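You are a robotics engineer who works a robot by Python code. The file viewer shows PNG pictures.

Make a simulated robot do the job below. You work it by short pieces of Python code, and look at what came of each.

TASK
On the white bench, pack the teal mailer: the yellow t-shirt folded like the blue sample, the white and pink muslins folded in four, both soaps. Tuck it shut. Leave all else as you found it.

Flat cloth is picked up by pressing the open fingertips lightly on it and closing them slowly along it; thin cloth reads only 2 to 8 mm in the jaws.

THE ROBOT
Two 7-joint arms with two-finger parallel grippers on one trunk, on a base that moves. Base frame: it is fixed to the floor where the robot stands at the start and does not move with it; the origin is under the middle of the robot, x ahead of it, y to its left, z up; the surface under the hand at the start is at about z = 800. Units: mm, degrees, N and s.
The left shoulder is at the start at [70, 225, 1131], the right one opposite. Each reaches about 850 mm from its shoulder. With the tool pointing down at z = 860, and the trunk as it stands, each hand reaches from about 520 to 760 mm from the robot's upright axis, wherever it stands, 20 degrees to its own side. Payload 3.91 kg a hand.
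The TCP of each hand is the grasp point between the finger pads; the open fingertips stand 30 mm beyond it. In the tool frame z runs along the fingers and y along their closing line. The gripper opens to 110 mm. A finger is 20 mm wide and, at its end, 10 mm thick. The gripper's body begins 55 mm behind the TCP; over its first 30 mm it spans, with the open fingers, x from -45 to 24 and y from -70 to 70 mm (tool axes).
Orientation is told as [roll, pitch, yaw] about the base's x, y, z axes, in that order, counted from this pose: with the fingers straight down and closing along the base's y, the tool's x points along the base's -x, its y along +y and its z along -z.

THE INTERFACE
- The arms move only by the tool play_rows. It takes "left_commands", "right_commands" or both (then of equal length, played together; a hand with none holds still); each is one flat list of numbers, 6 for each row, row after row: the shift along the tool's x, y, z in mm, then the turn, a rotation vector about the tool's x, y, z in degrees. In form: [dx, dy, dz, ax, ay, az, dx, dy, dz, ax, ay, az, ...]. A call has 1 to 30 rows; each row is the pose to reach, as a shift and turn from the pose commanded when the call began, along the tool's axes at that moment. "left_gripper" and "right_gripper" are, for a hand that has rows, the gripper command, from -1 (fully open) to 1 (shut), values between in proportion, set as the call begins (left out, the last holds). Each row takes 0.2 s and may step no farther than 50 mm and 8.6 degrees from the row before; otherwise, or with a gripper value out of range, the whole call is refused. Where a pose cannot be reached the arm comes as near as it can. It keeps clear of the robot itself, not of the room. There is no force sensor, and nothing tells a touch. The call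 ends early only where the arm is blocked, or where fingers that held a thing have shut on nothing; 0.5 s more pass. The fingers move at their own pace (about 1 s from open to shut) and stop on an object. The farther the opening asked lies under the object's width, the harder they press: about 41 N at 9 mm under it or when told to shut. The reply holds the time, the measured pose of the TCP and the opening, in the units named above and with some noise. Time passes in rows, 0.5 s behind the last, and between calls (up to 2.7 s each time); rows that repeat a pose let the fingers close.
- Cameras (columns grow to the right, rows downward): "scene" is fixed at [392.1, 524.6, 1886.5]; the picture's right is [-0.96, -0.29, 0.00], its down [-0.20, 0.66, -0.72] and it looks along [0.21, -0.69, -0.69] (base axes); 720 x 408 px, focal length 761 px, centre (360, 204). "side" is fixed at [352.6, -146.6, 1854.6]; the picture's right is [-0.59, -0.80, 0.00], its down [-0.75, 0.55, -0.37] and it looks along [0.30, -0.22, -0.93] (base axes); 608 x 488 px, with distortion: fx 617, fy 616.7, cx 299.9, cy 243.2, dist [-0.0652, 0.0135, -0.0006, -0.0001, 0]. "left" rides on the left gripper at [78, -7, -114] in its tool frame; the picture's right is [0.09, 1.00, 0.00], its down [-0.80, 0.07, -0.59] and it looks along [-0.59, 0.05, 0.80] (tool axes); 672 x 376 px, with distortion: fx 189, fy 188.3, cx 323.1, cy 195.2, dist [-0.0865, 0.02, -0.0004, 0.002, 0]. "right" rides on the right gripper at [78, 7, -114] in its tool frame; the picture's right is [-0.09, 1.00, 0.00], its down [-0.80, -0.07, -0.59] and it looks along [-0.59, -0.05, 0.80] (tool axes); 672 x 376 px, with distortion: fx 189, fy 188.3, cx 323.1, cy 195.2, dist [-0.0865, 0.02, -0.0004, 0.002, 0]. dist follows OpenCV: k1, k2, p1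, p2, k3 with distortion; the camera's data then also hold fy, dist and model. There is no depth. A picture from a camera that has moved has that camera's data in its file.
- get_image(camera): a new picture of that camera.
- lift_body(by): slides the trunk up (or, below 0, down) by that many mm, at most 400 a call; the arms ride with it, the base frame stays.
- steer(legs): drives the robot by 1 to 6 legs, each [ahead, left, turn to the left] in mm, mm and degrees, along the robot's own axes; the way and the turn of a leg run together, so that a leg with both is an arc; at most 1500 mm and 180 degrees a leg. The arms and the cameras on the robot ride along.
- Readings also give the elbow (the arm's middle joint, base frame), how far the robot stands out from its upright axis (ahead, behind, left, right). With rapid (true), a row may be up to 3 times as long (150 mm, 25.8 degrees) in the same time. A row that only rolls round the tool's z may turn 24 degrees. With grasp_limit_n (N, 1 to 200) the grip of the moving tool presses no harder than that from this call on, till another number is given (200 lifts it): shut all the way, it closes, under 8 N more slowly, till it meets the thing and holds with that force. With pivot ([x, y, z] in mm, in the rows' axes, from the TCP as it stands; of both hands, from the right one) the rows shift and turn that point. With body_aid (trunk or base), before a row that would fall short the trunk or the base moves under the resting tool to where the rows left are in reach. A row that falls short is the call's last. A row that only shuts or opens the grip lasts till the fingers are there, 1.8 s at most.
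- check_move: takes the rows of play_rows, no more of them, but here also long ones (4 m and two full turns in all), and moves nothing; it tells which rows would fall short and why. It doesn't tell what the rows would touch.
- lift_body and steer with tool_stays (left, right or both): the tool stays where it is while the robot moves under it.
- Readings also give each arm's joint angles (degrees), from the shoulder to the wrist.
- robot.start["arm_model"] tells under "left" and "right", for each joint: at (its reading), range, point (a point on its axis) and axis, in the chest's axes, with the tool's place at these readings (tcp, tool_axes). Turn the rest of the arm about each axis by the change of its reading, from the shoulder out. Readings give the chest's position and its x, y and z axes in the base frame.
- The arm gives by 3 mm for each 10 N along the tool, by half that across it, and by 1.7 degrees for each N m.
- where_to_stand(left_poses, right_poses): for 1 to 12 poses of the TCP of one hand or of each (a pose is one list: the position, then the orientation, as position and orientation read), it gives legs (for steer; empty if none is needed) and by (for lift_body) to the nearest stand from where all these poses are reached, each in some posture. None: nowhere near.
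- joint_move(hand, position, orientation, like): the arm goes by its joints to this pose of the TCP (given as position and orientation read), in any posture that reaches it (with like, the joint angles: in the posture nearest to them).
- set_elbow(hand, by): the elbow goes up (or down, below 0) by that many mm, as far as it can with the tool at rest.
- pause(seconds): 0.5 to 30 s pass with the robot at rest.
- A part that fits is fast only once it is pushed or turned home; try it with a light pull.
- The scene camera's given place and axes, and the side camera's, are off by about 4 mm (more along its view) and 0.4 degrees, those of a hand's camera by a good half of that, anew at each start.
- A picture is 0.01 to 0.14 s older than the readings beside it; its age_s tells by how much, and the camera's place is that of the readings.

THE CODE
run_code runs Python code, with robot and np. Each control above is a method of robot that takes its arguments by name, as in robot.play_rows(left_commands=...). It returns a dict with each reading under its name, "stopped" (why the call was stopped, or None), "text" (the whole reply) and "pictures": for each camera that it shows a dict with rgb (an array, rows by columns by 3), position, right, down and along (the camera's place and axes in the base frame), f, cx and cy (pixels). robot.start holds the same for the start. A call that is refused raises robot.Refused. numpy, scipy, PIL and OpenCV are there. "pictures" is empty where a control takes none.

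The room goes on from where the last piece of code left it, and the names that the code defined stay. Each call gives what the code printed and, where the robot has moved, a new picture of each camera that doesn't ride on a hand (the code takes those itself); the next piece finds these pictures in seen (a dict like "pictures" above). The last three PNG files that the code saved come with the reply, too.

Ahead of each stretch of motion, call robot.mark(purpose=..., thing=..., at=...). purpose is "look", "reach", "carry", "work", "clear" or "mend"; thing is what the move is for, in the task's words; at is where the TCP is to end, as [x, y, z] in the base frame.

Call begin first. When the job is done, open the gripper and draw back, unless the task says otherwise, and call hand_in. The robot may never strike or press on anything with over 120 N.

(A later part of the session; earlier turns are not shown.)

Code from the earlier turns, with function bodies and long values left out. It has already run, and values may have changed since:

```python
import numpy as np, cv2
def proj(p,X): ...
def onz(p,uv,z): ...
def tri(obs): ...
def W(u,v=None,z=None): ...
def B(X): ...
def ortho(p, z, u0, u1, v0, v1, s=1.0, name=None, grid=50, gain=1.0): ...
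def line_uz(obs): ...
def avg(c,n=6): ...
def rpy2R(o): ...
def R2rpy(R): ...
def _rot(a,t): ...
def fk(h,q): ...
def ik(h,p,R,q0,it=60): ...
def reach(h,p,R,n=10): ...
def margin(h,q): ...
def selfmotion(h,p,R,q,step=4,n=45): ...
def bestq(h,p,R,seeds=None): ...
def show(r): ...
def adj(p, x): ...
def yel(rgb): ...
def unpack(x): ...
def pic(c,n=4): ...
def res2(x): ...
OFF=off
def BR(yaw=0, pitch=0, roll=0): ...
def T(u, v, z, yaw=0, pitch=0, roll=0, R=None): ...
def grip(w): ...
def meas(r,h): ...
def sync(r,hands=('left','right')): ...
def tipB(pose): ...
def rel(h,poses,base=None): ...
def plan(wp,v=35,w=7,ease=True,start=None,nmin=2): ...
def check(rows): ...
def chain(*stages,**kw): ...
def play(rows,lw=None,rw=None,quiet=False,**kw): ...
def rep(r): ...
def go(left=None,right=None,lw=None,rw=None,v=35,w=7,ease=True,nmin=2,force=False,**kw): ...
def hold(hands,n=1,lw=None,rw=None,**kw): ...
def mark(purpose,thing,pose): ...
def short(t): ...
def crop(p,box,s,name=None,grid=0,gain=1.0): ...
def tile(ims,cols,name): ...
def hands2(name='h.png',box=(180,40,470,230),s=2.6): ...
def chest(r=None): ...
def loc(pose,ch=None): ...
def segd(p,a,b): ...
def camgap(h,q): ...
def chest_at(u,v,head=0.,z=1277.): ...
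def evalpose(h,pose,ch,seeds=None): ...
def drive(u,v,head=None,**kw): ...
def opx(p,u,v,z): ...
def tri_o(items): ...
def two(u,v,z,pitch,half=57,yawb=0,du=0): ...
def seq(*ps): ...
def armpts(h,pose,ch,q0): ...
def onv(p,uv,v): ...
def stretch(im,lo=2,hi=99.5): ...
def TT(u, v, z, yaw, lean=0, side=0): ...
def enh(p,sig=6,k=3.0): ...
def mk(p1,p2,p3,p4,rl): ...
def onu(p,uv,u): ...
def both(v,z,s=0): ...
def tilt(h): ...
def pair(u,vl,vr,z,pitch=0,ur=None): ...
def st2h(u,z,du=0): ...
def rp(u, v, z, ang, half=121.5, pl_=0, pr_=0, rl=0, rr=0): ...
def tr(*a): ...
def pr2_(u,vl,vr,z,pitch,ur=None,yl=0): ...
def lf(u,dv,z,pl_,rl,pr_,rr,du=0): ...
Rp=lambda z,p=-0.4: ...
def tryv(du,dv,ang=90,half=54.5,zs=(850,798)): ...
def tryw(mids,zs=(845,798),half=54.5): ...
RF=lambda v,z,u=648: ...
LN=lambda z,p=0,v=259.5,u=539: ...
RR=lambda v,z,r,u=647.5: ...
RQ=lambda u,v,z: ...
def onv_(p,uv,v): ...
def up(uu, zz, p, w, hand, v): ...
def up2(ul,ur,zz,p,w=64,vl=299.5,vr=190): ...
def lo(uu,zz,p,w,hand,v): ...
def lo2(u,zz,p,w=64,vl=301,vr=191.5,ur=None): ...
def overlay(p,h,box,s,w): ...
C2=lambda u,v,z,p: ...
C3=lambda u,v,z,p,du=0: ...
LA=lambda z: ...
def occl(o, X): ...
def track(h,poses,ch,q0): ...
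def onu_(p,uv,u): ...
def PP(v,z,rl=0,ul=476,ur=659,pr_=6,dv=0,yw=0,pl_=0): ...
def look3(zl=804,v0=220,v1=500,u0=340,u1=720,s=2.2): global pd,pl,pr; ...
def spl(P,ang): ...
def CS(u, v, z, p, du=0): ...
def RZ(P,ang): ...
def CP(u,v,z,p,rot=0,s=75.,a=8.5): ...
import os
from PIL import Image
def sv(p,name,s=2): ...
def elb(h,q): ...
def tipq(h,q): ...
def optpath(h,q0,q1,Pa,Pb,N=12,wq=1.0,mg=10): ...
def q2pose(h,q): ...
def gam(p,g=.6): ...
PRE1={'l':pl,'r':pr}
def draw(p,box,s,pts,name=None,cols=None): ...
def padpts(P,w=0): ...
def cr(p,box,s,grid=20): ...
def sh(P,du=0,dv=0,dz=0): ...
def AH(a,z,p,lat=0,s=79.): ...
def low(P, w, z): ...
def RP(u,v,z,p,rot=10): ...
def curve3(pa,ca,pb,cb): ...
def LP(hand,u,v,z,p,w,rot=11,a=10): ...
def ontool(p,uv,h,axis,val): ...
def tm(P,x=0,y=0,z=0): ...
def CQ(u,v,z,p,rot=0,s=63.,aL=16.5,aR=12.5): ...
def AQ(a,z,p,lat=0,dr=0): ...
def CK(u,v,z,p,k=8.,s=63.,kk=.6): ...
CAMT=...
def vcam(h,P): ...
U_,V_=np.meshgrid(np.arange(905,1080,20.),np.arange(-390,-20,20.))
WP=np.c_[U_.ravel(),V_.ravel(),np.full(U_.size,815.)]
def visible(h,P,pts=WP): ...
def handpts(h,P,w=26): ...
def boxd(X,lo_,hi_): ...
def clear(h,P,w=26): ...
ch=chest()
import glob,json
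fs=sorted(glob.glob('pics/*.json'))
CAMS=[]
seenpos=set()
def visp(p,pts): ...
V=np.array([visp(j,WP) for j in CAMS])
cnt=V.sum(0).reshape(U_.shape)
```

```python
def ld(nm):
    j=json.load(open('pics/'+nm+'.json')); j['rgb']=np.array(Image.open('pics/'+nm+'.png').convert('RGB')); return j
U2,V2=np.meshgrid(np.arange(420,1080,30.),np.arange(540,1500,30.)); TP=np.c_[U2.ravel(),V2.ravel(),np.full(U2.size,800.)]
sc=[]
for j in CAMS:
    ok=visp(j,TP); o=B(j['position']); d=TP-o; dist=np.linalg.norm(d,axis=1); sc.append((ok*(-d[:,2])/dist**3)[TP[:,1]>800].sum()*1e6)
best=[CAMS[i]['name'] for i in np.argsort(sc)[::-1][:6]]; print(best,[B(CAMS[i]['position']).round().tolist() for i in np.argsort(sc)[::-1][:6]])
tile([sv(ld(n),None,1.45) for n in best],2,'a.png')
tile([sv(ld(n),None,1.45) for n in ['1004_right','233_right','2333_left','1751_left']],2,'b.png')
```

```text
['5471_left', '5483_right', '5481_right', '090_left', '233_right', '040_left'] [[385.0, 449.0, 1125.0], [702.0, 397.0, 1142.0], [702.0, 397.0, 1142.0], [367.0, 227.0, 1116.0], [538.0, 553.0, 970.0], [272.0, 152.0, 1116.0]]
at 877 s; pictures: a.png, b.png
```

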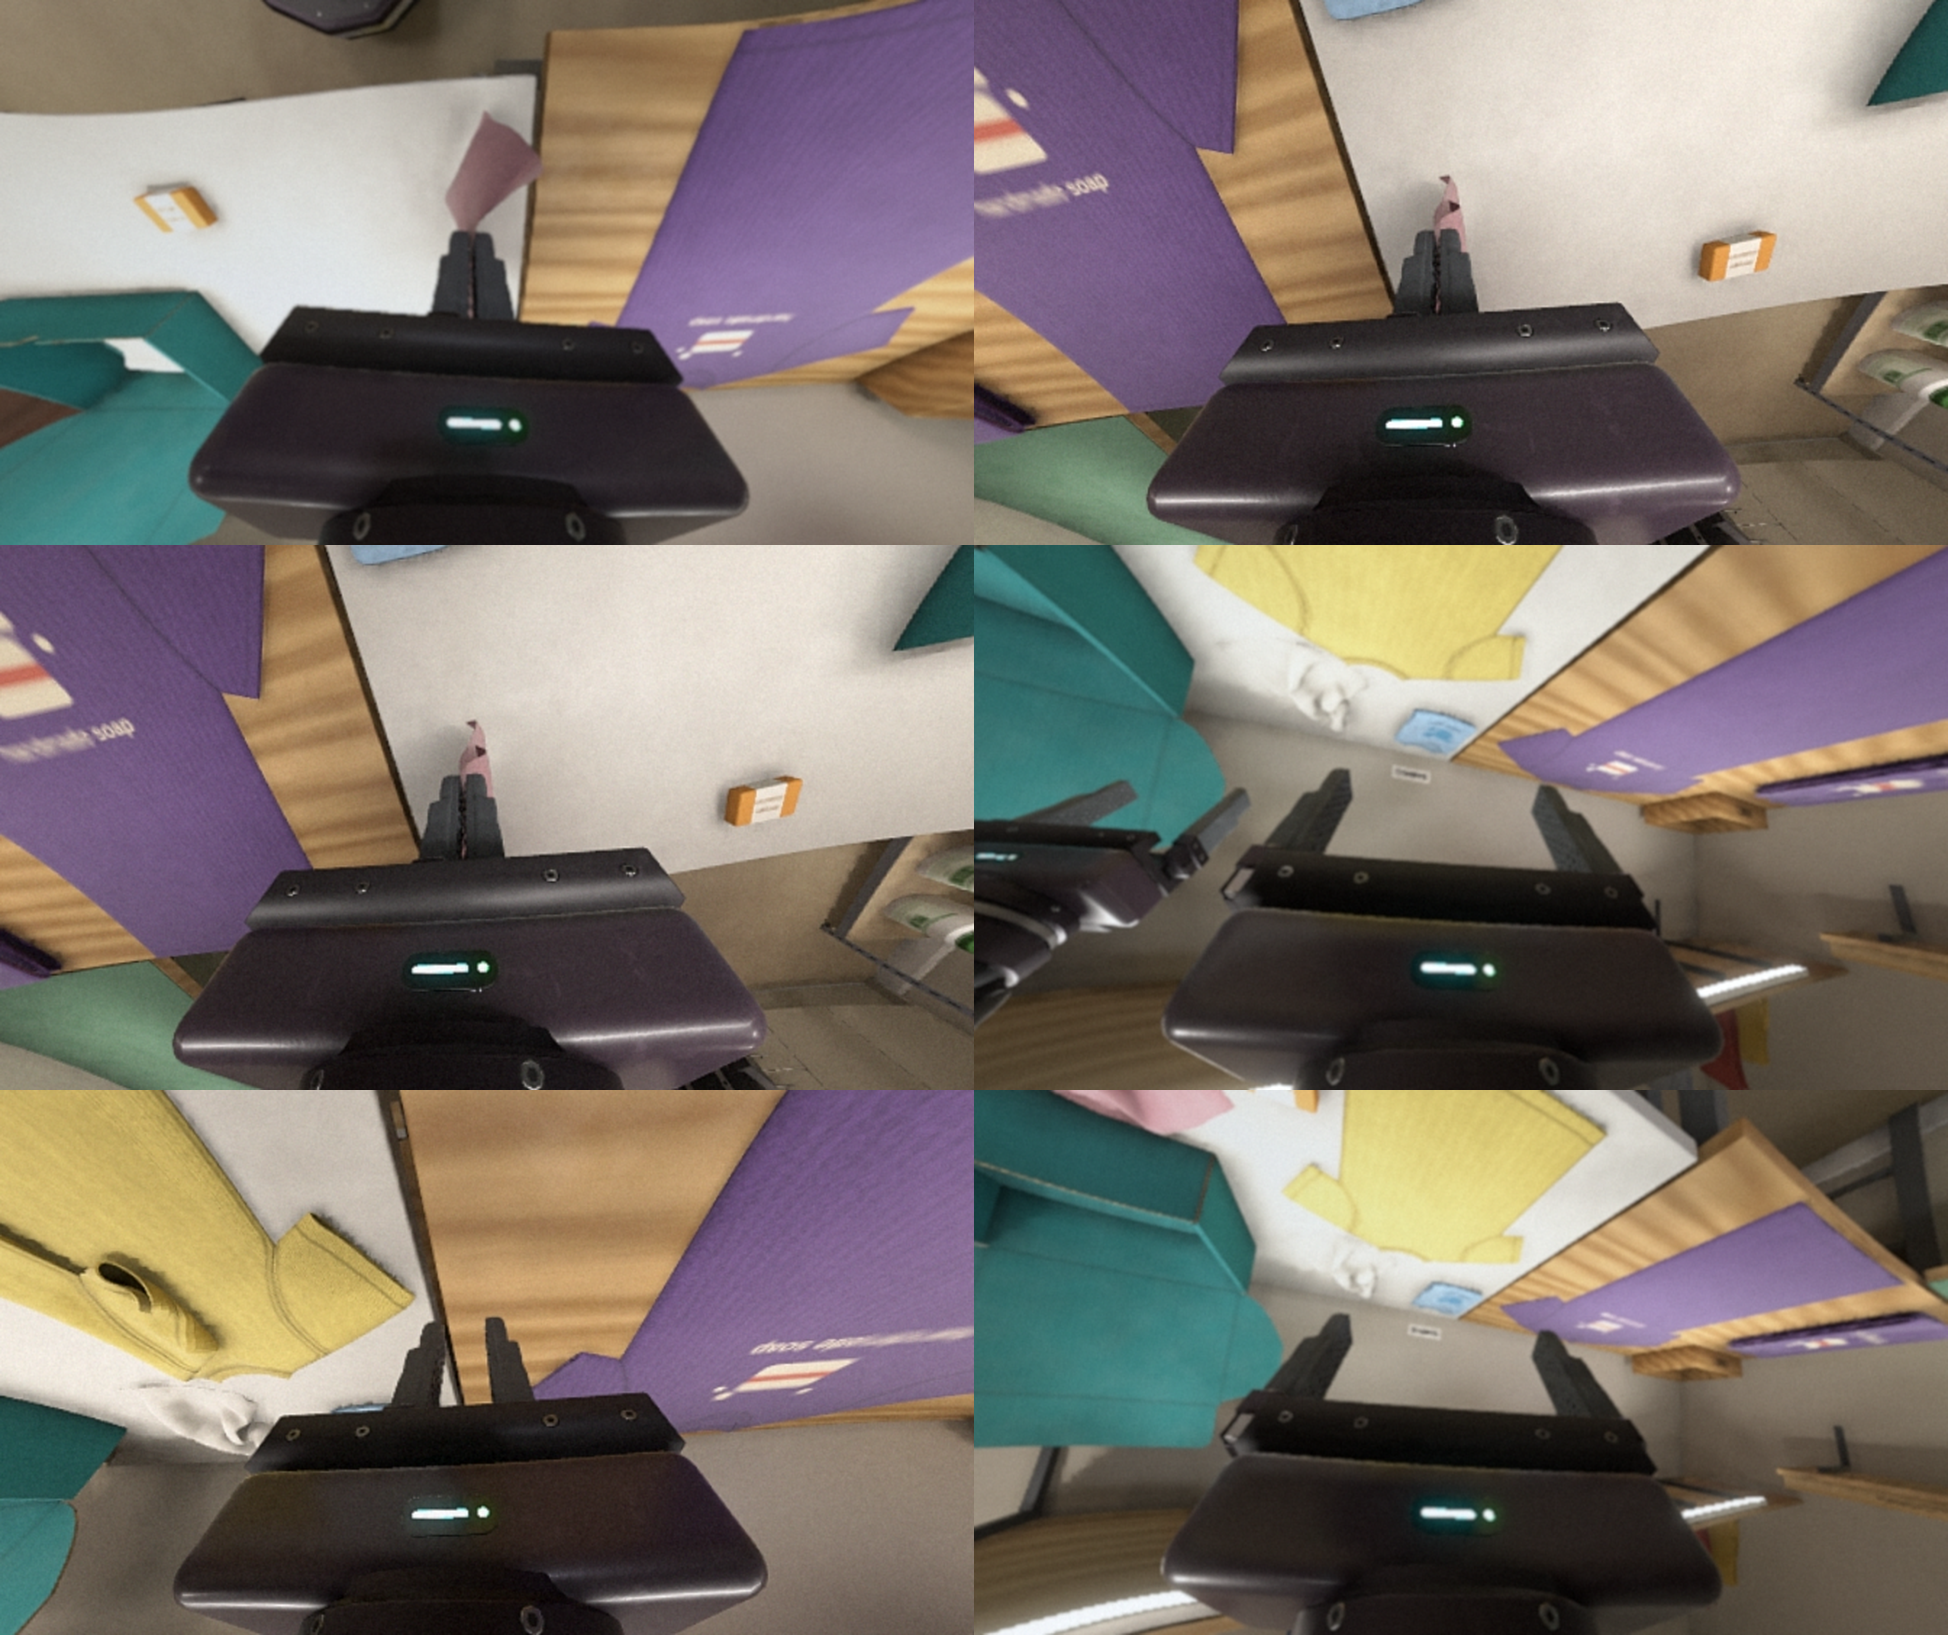

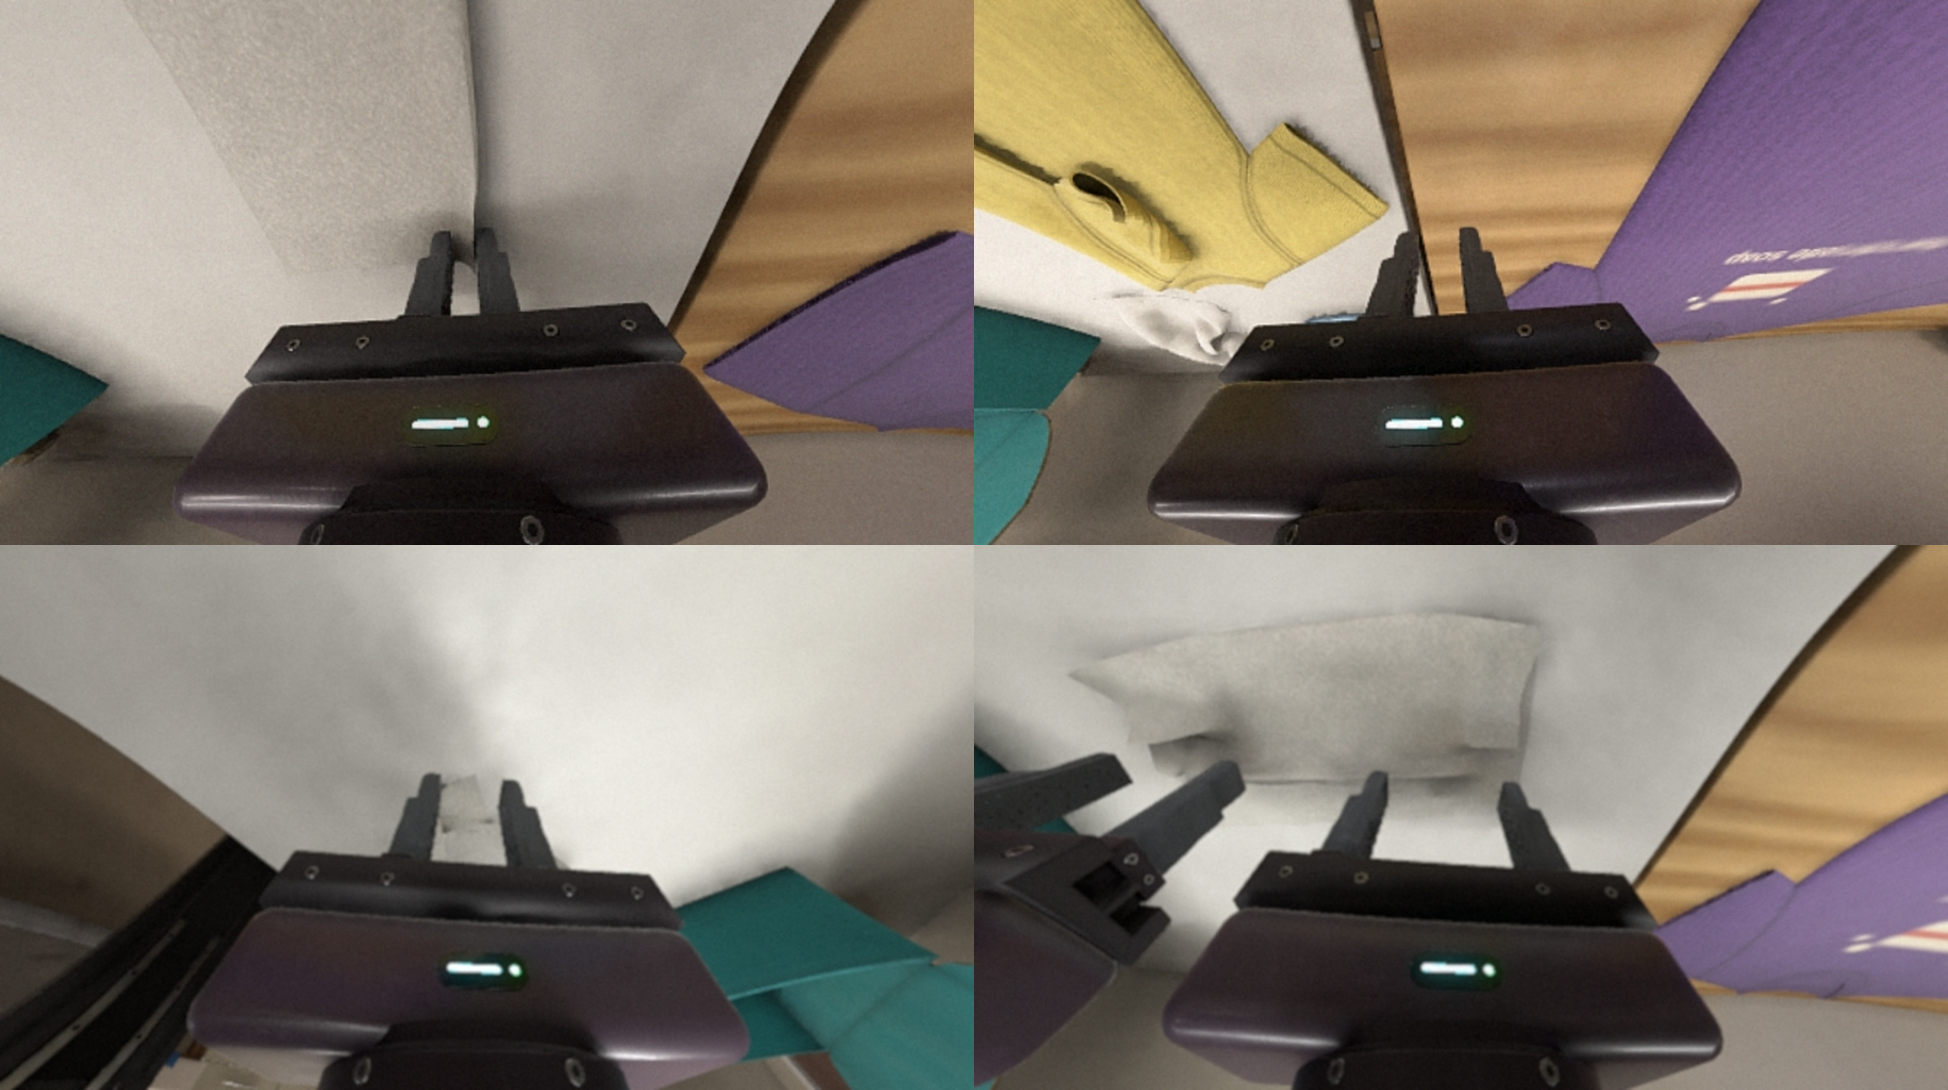

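```python
ims=[]
for n in ['1004_right','1017_right','816_right','844_right']:
    ims.append(cr(gam(ld(n),.6),(0,230,130,350),7,20))
tile(ims,2,'a.png')
tile([cr(gam(ld('233_right'),.6),(0,220,160,320),6,20),cr(gam(ld('2333_left'),.6),(560,210,672,330),6,20)],2,'b.png')
```

```text
at 877 s; pictures: a.png, b.png
```

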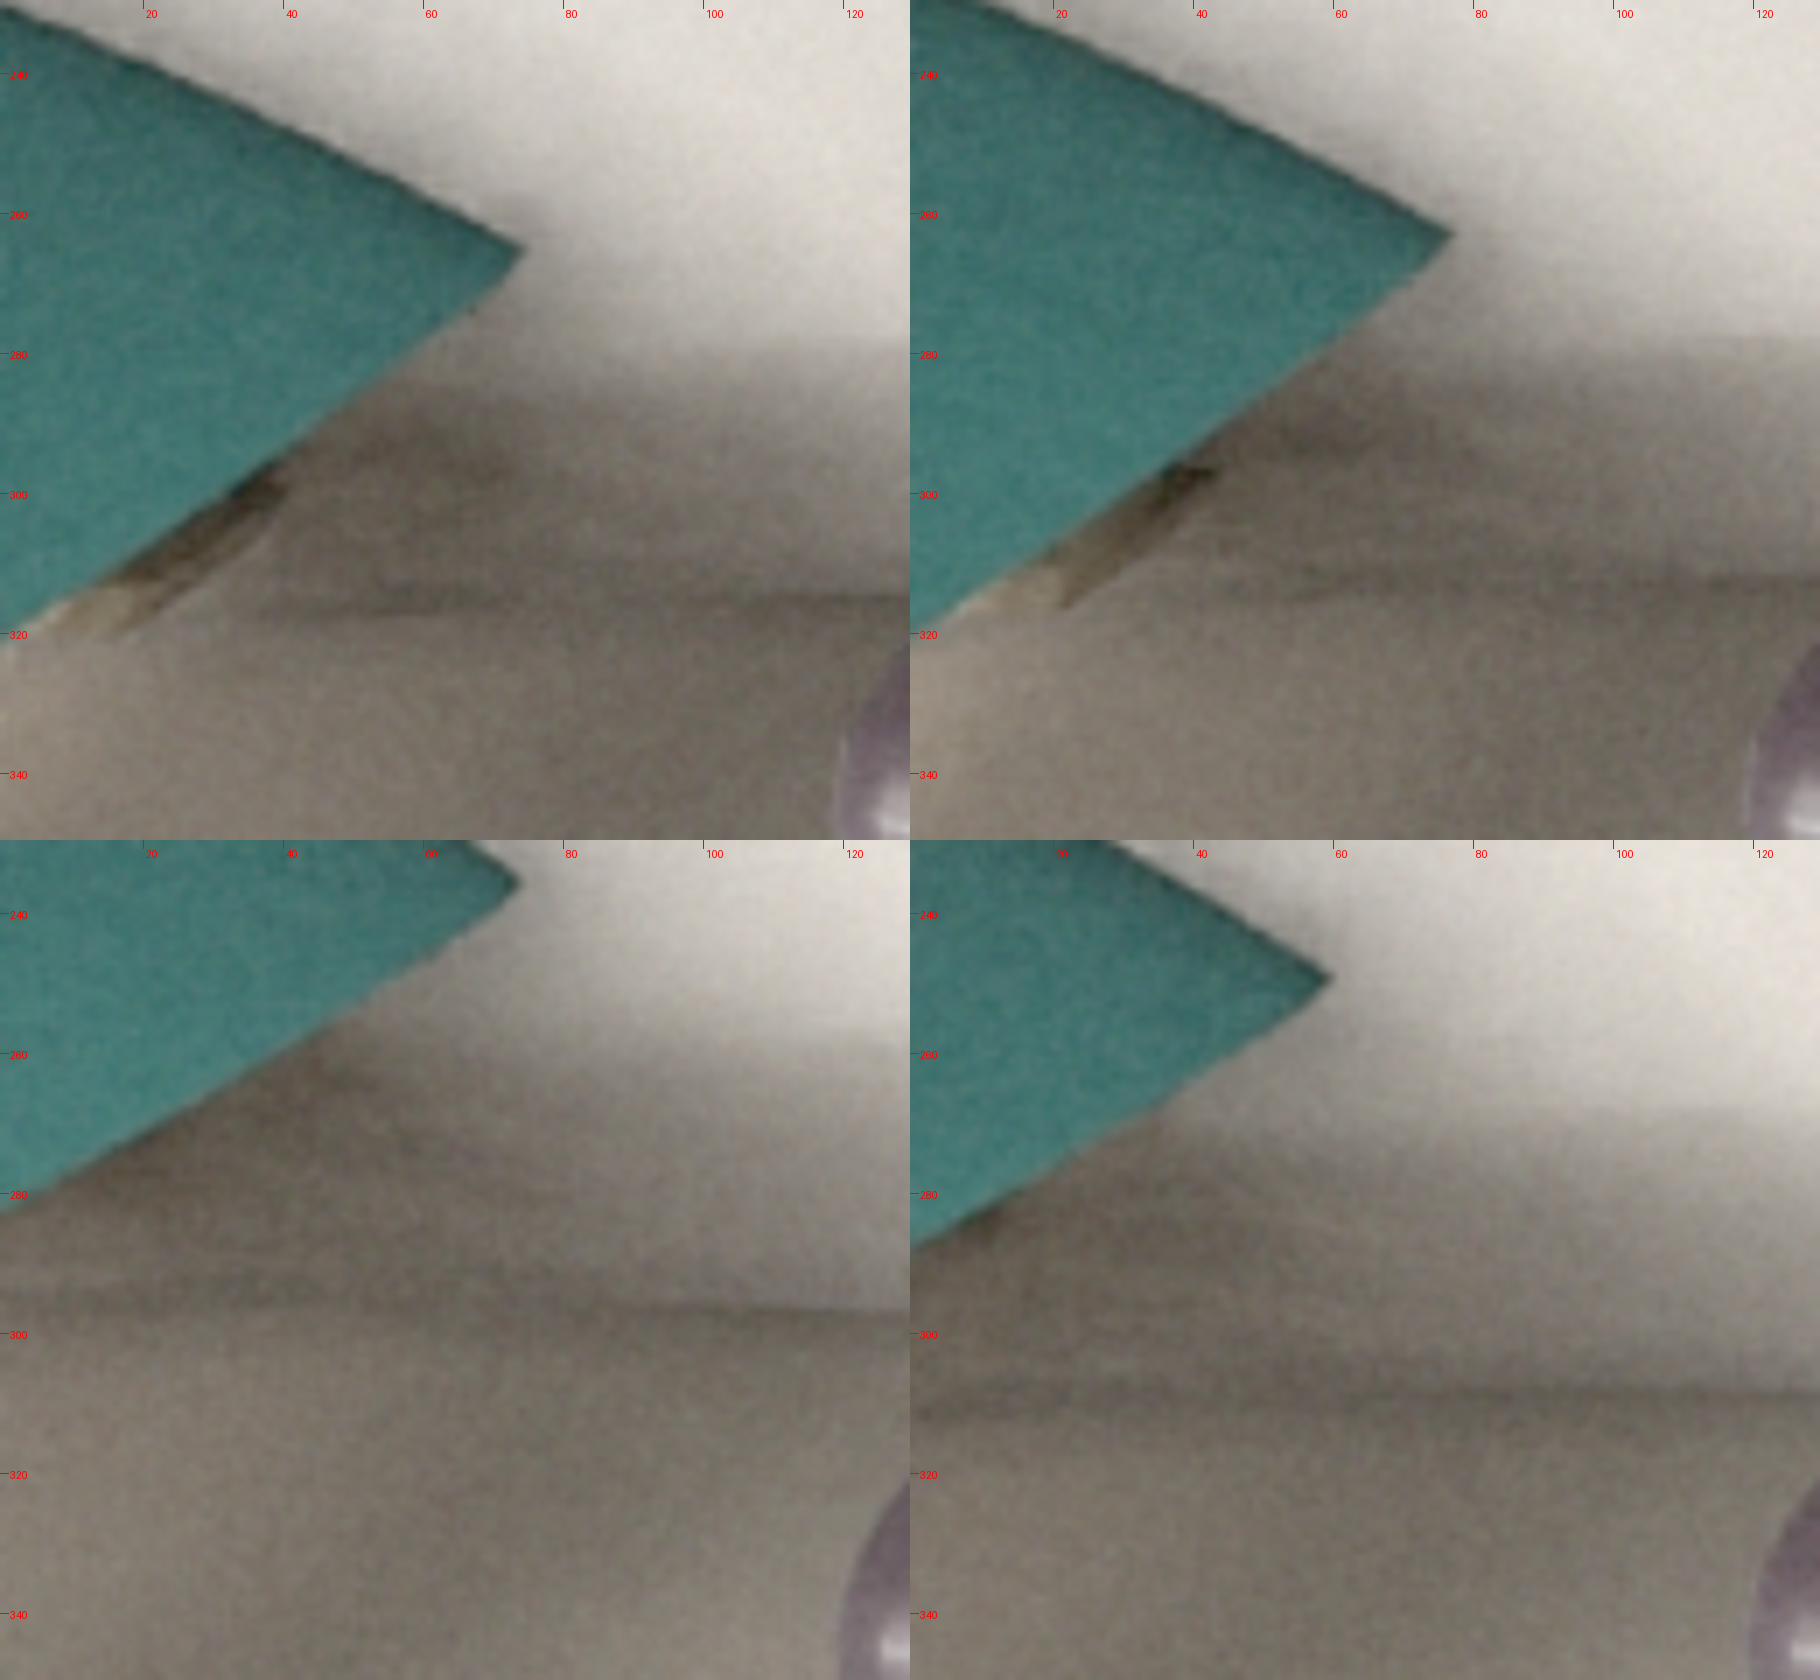

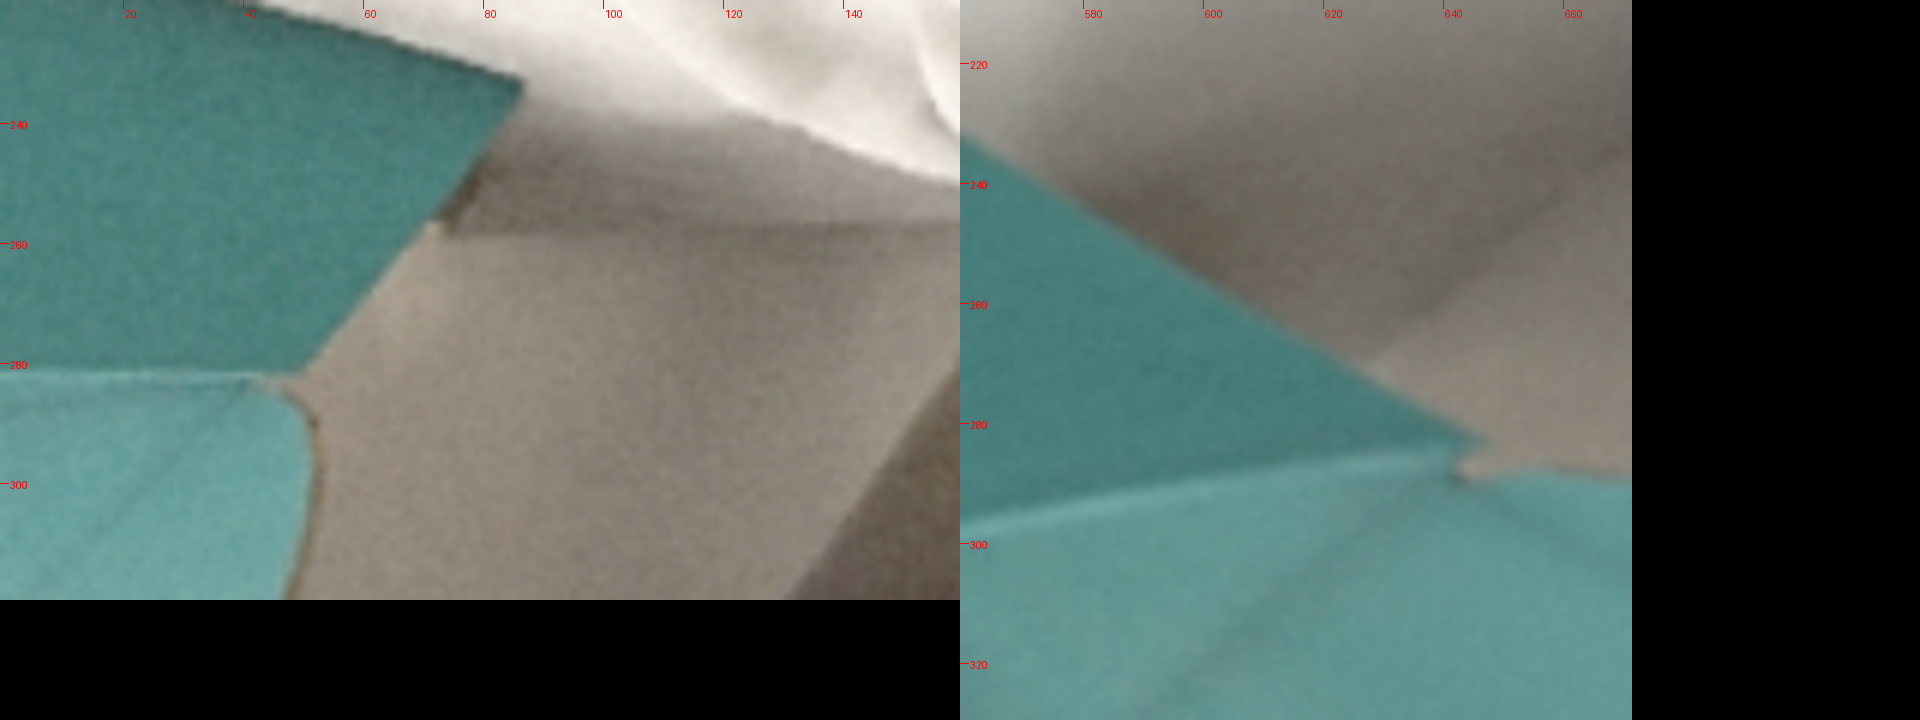

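```python
a_=ld('1004_right'); b_=ld('1017_right'); c3=ld('233_right')
print(B(onz(a_,(42,299),800)).round(),B(onz(b_,(44,297),800)).round(),B(onz(c3,(80,250),800)).round())
X0=B(onz(a_,(42,299),800))
for nm,p,uv in [('a',a_,(17,320)),('b',b_,(21,316)),('c',c3,(75,258))]:
    print(nm,onu_(p,uv,X0[0]).round(), B(onz(p,uv,800)).round())
print('box corner',B(onz(a_,(75,265),800)).round(),'wall line',B(onz(a_,(100,315),800)).round())
tr((a_,(42,299)),(c3,(80,250))); tr((a_,(17,320)),(c3,(75,258)))
```

```text
[ 990. -223.  800.] [ 991. -226.  800.] [ 995. -232.  800.]
a [ 990. -215.  831.] [1076. -372.  800.]
b [ 990. -217.  830.] [1069. -362.  800.]
c [ 990. -219.  825.] [1069. -355.  800.]
box corner [884. -48. 800.] wall line [1089. -201.  800.]
[ 973. -193.  808.] [0.6, 0.6] from hand 320
[1062. -345.  804.] [1.8, 1.8] from hand 414
at 877 s; pictures: none, as the robot has not moved
```

```python
S0=adj(robot.start['pictures']['scene'],OFF['scene']); D0=adj(robot.start['pictures']['side'],OFF['side'])
for nm,uv in [('door foot',(483,177)),('frame',(494,170)),('corner',(536,127)),('wall2',(690,195)),('rack foot',(667,270)),('rack foot2',(719,262))]:
    print(nm,B(onz(S0,uv,0)).round())
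for uv in [(445,201),(607,158)]: print('door bottom',B(onz(D0,uv,0)).round())
U3,V3=np.meshgrid(np.arange(-600,1100,60.),np.arange(-1800,-450,60.)); FP=np.c_[U3.ravel(),V3.ravel(),np.zeros(U3.size)]
def visf(p,pts):
    ok=visp(p,pts); o=B(p['position']); t=(800-o[2])/(0-o[2]); X=o+(pts-o)*t
    if o[2]>800: ok&=~((X[:,0]>399)&(X[:,1]>-401))
    return ok
VF=np.array([visf(j,FP) for j in CAMS]); order=np.argsort(-VF.sum(1))[:12]
print([(CAMS[i]['name'],B(CAMS[i]['position']).round().tolist(),round(VF[i].mean(),2)) for i in order])
tile([sv(gam(ld(CAMS[i]['name']),.7),None,1.45) for i in order[:12:2]],2,'a.png')
```

```text
door foot [ 1077. -1364.     0.]
frame [ 1064. -1423.     0.]
corner [ 1057. -1756.     0.]
wall2 [  422. -1729.     0.]
rack foot [  360. -1323.     0.]
rack foot2 [  233. -1462.     0.]
door bottom [1094. -747.    0.]
door bottom [ 1085. -1358.     0.]
[('6253_left', [369.0, 313.0, 977.0], np.float64(0.43)), ('6308_left', [356.0, 251.0, 968.0], np.float64(0.42)), ('5051_left', [437.0, 349.0, 1230.0], np.float64(0.42)), ('6281_left', [369.0, 312.0, 952.0], np.float64(0.41)), ('6343_left', [353.0, 216.0, 965.0], np.float64(0.41)), ('7301_left', [613.0, -54.0, 1278.0], np.float64(0.4)), ('046_right', [466.0, -314.0, 1261.0], np.float64(0.36)), ('7349_left', [627.0, -42.0, 1179.0], np.float64(0.34)), ('000_right', [465.0, -314.0, 1114.0], np.float64(0.31)), ('4792_left', [458.0, 38.0, 1335.0], np.float64(0.25)), ('4667_left', [458.0, 37.0, 1334.0], np.float64(0.25)), ('7387_left', [683.0, -52.0, 1113.0], np.float64(0.25))]
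at 877 s; pictures: a.png
```

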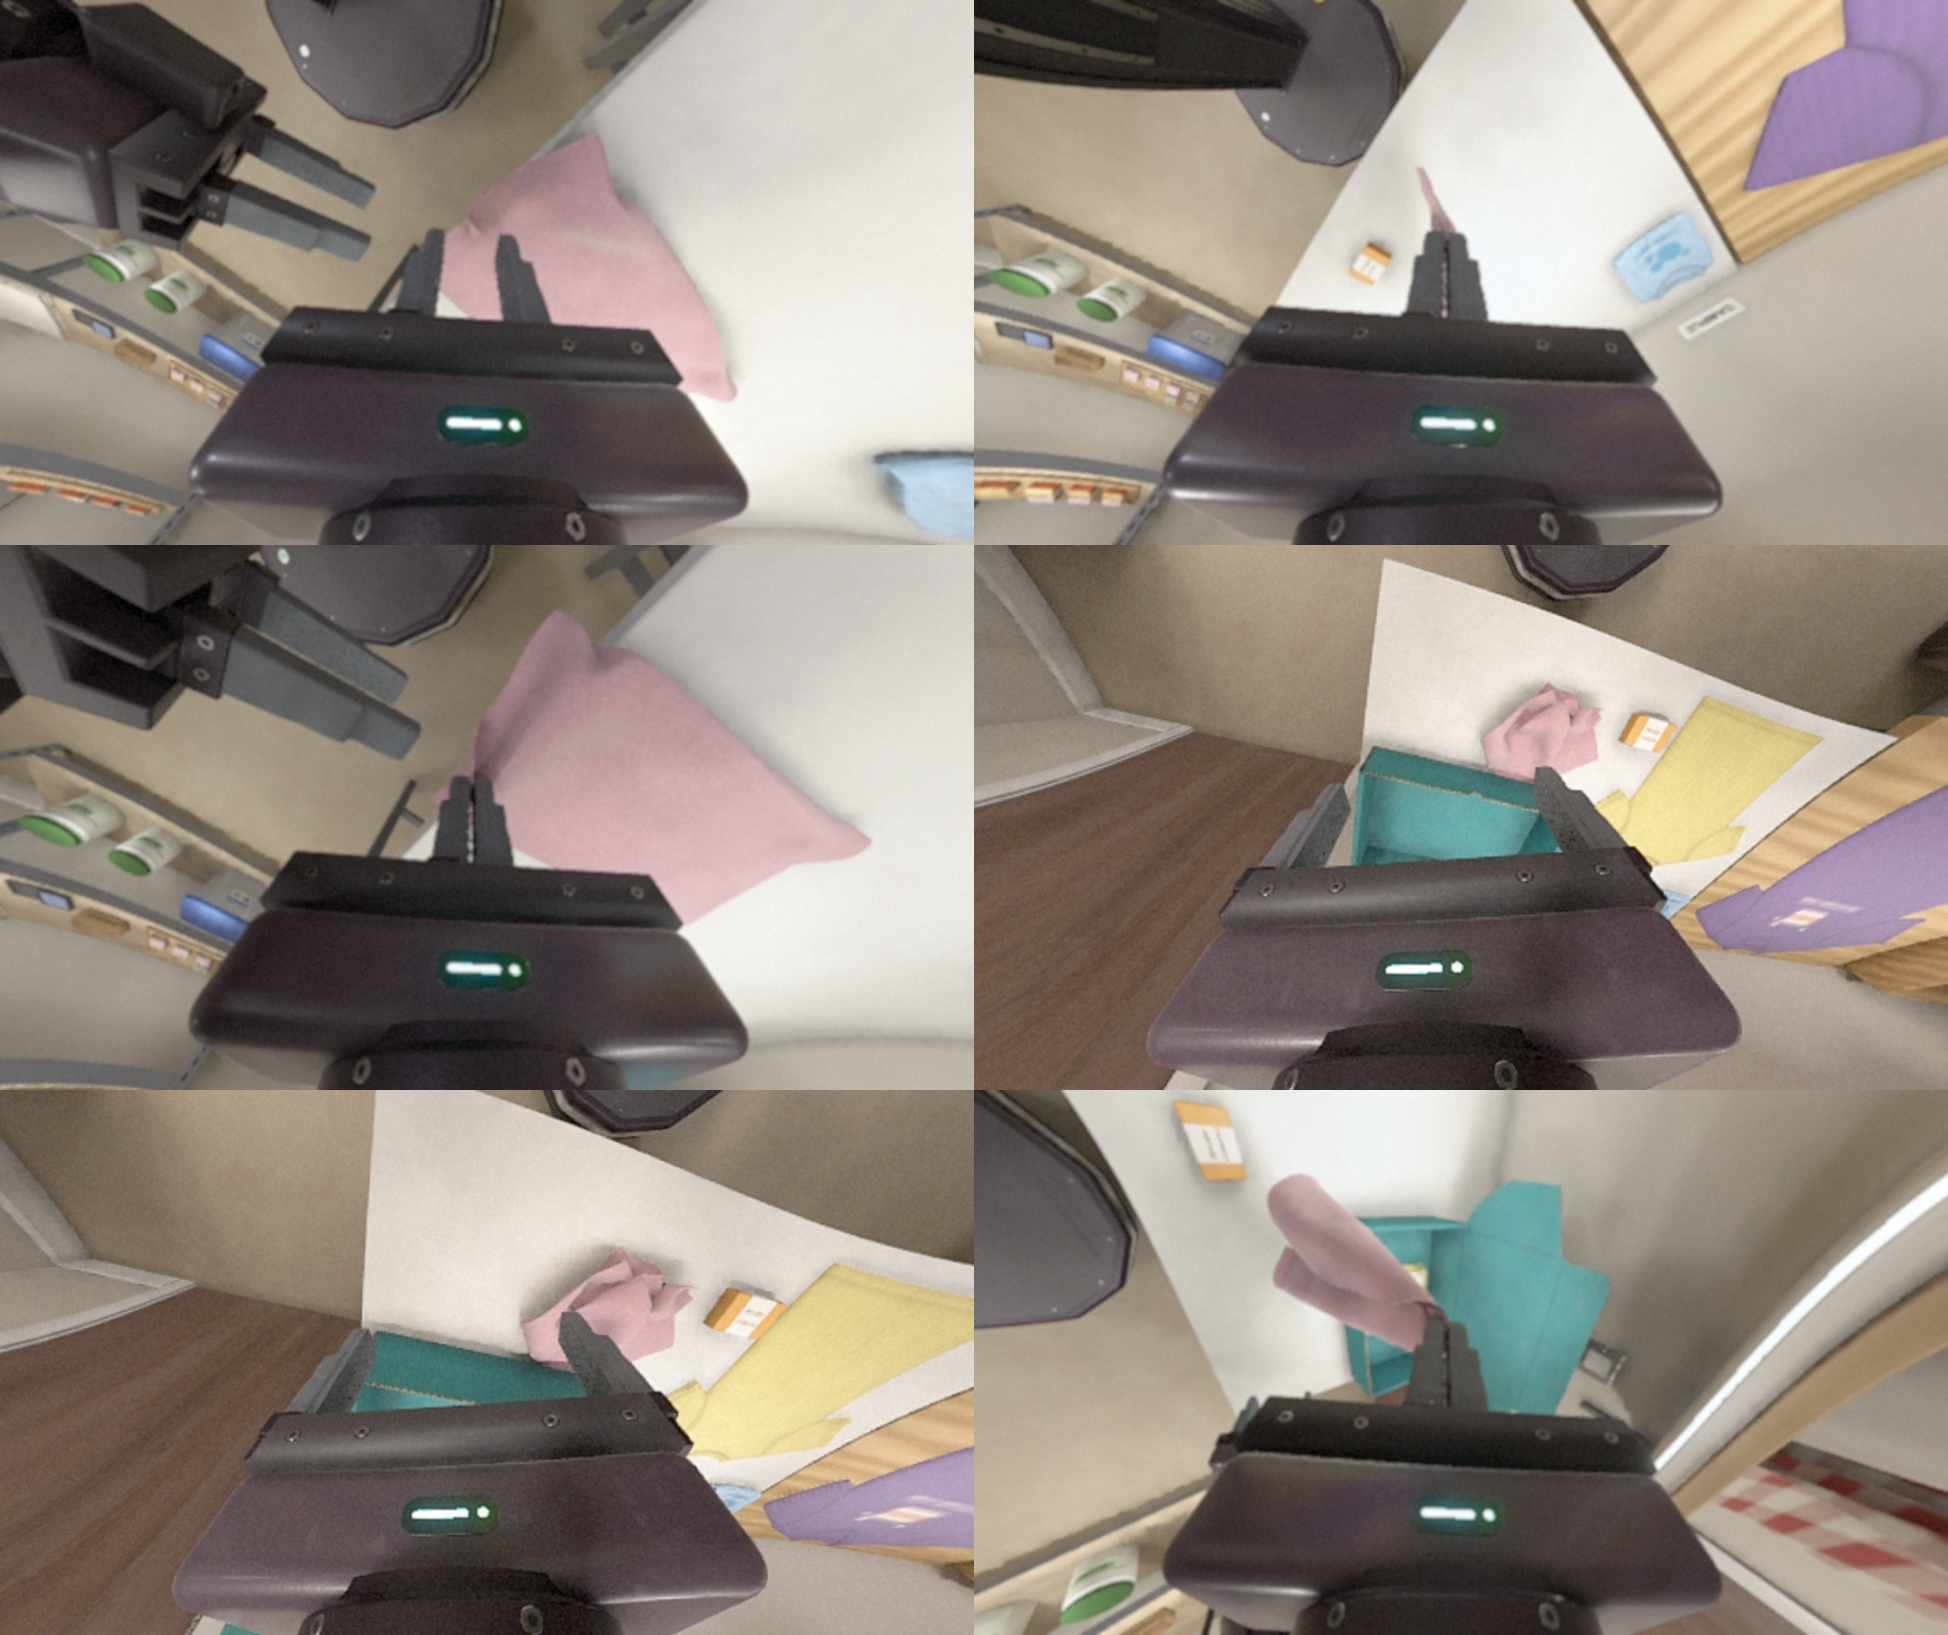

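```python
pd=pic('side',10); ps=pic('scene',10); pl=pic('left',8)
r1=PRE1['r']
tile([ortho(pd,826,460,560,0,120,6,grid=10),cr(pd,(195,392,265,458),10,10),cr(gam(r1),(205,20,275,90),8,10)],3,'/tmp/y.png')
im=Image.open('/tmp/y.png'); im.crop((0,0,min(im.width,1990),im.height)).save('a.png'); os.remove('/tmp/y.png')
ortho(pl,808,640,900,-160,-20,4,grid=20).save('b.png')
ch=chest()
for yaw in (0,-180):
    for p in (0,10):
        for ro in (0,):
            print(yaw,p,evalpose('left',T(506,61,806,yaw=yaw,pitch=p,roll=ro),ch),evalpose('left',T(506,61,900,yaw=yaw,pitch=p,roll=ro),ch))
for u in (730,750,770):
    for p in (0,4,8): print(u,p,evalpose('left',T(u,-86,812,yaw=-90,pitch=p),ch))
```

```text
0 0 32 [70, 54, -114, 102, -52, -20, 134] 23 [92, 59, -124, 116, -60, -13, 144]
0 10 35 [39, 63, -81, 108, -48, -37, 118] 21 [64, 69, -95, 122, -62, -31, 136]
-180 0 31 [71, 54, -116, 102, -51, -19, -46] 22 [92, 59, -125, 116, -60, -13, -36]
-180 10 35 [37, 63, -79, 108, -48, -37, -62] 21 [61, 69, -92, 122, -62, -31, -45]
730 0 25 [47, 3, -30, 33, -59, -63, -15]
730 4 28 [74, 6, -119, 44, -55, 7, 45]
730 8 31 [74, 11, -115, 51, -53, -2, 45]
750 0 13 [70, -9, -133, 16, -56, 29, 41]
750 4 26 [51, 4, -40, 30, -57, -53, -11]
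750 8 29 [44, 7, -36, 42, -53, -58, -14]
770 0 --
770 4 12 [69, -9, -134, 15, -52, 27, 43]
770 8 27 [52, 4, -44, 30, -53, -50, -12]
at 877 s; pictures: a.png, b.png
```

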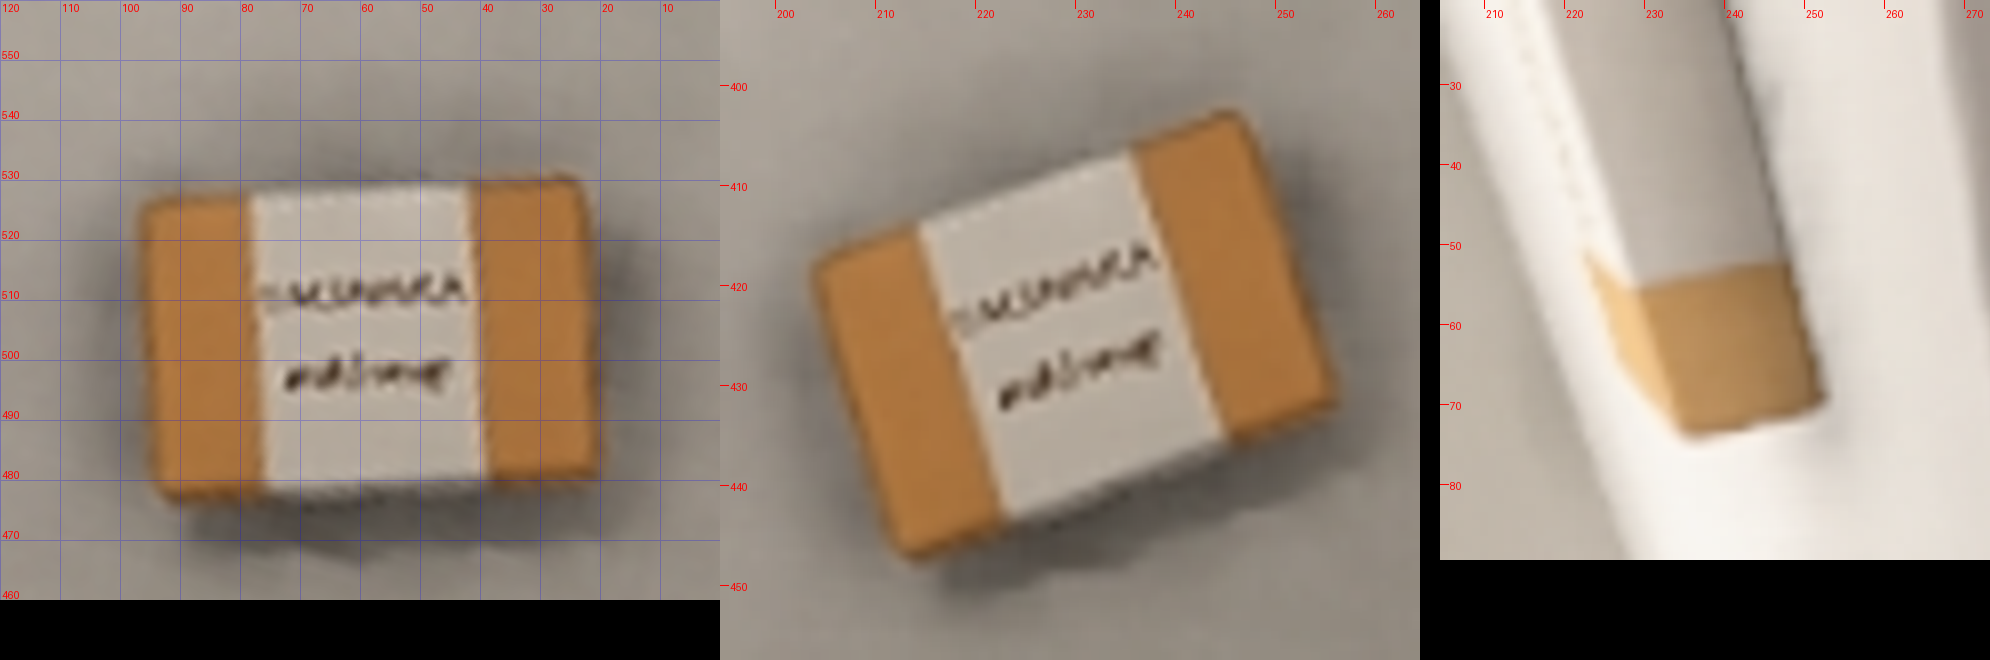

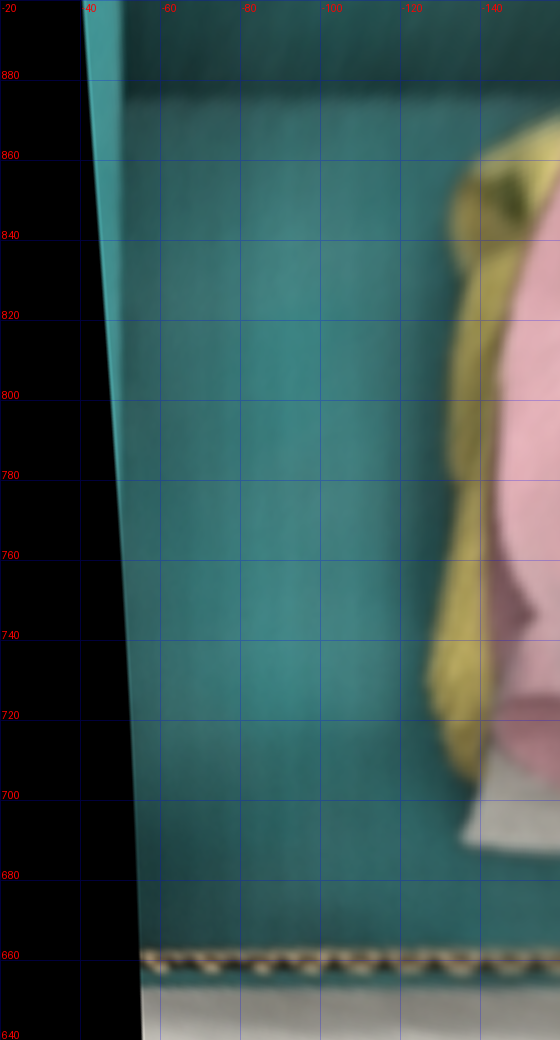

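```python
a_=ld('7301_left'); b_=ld('4792_left'); c3=ld('7349_left')
tile([cr(gam(a_,.7),(330,60,672,330),2.8),cr(gam(b_,.7),(330,100,672,376),2.8),cr(gam(c3,.7),(330,60,672,330),2.8),sv(gam(pic('right',6),.7),None,1.42)],2,'a.png')
```

```text
at 877 s; pictures: a.png
```

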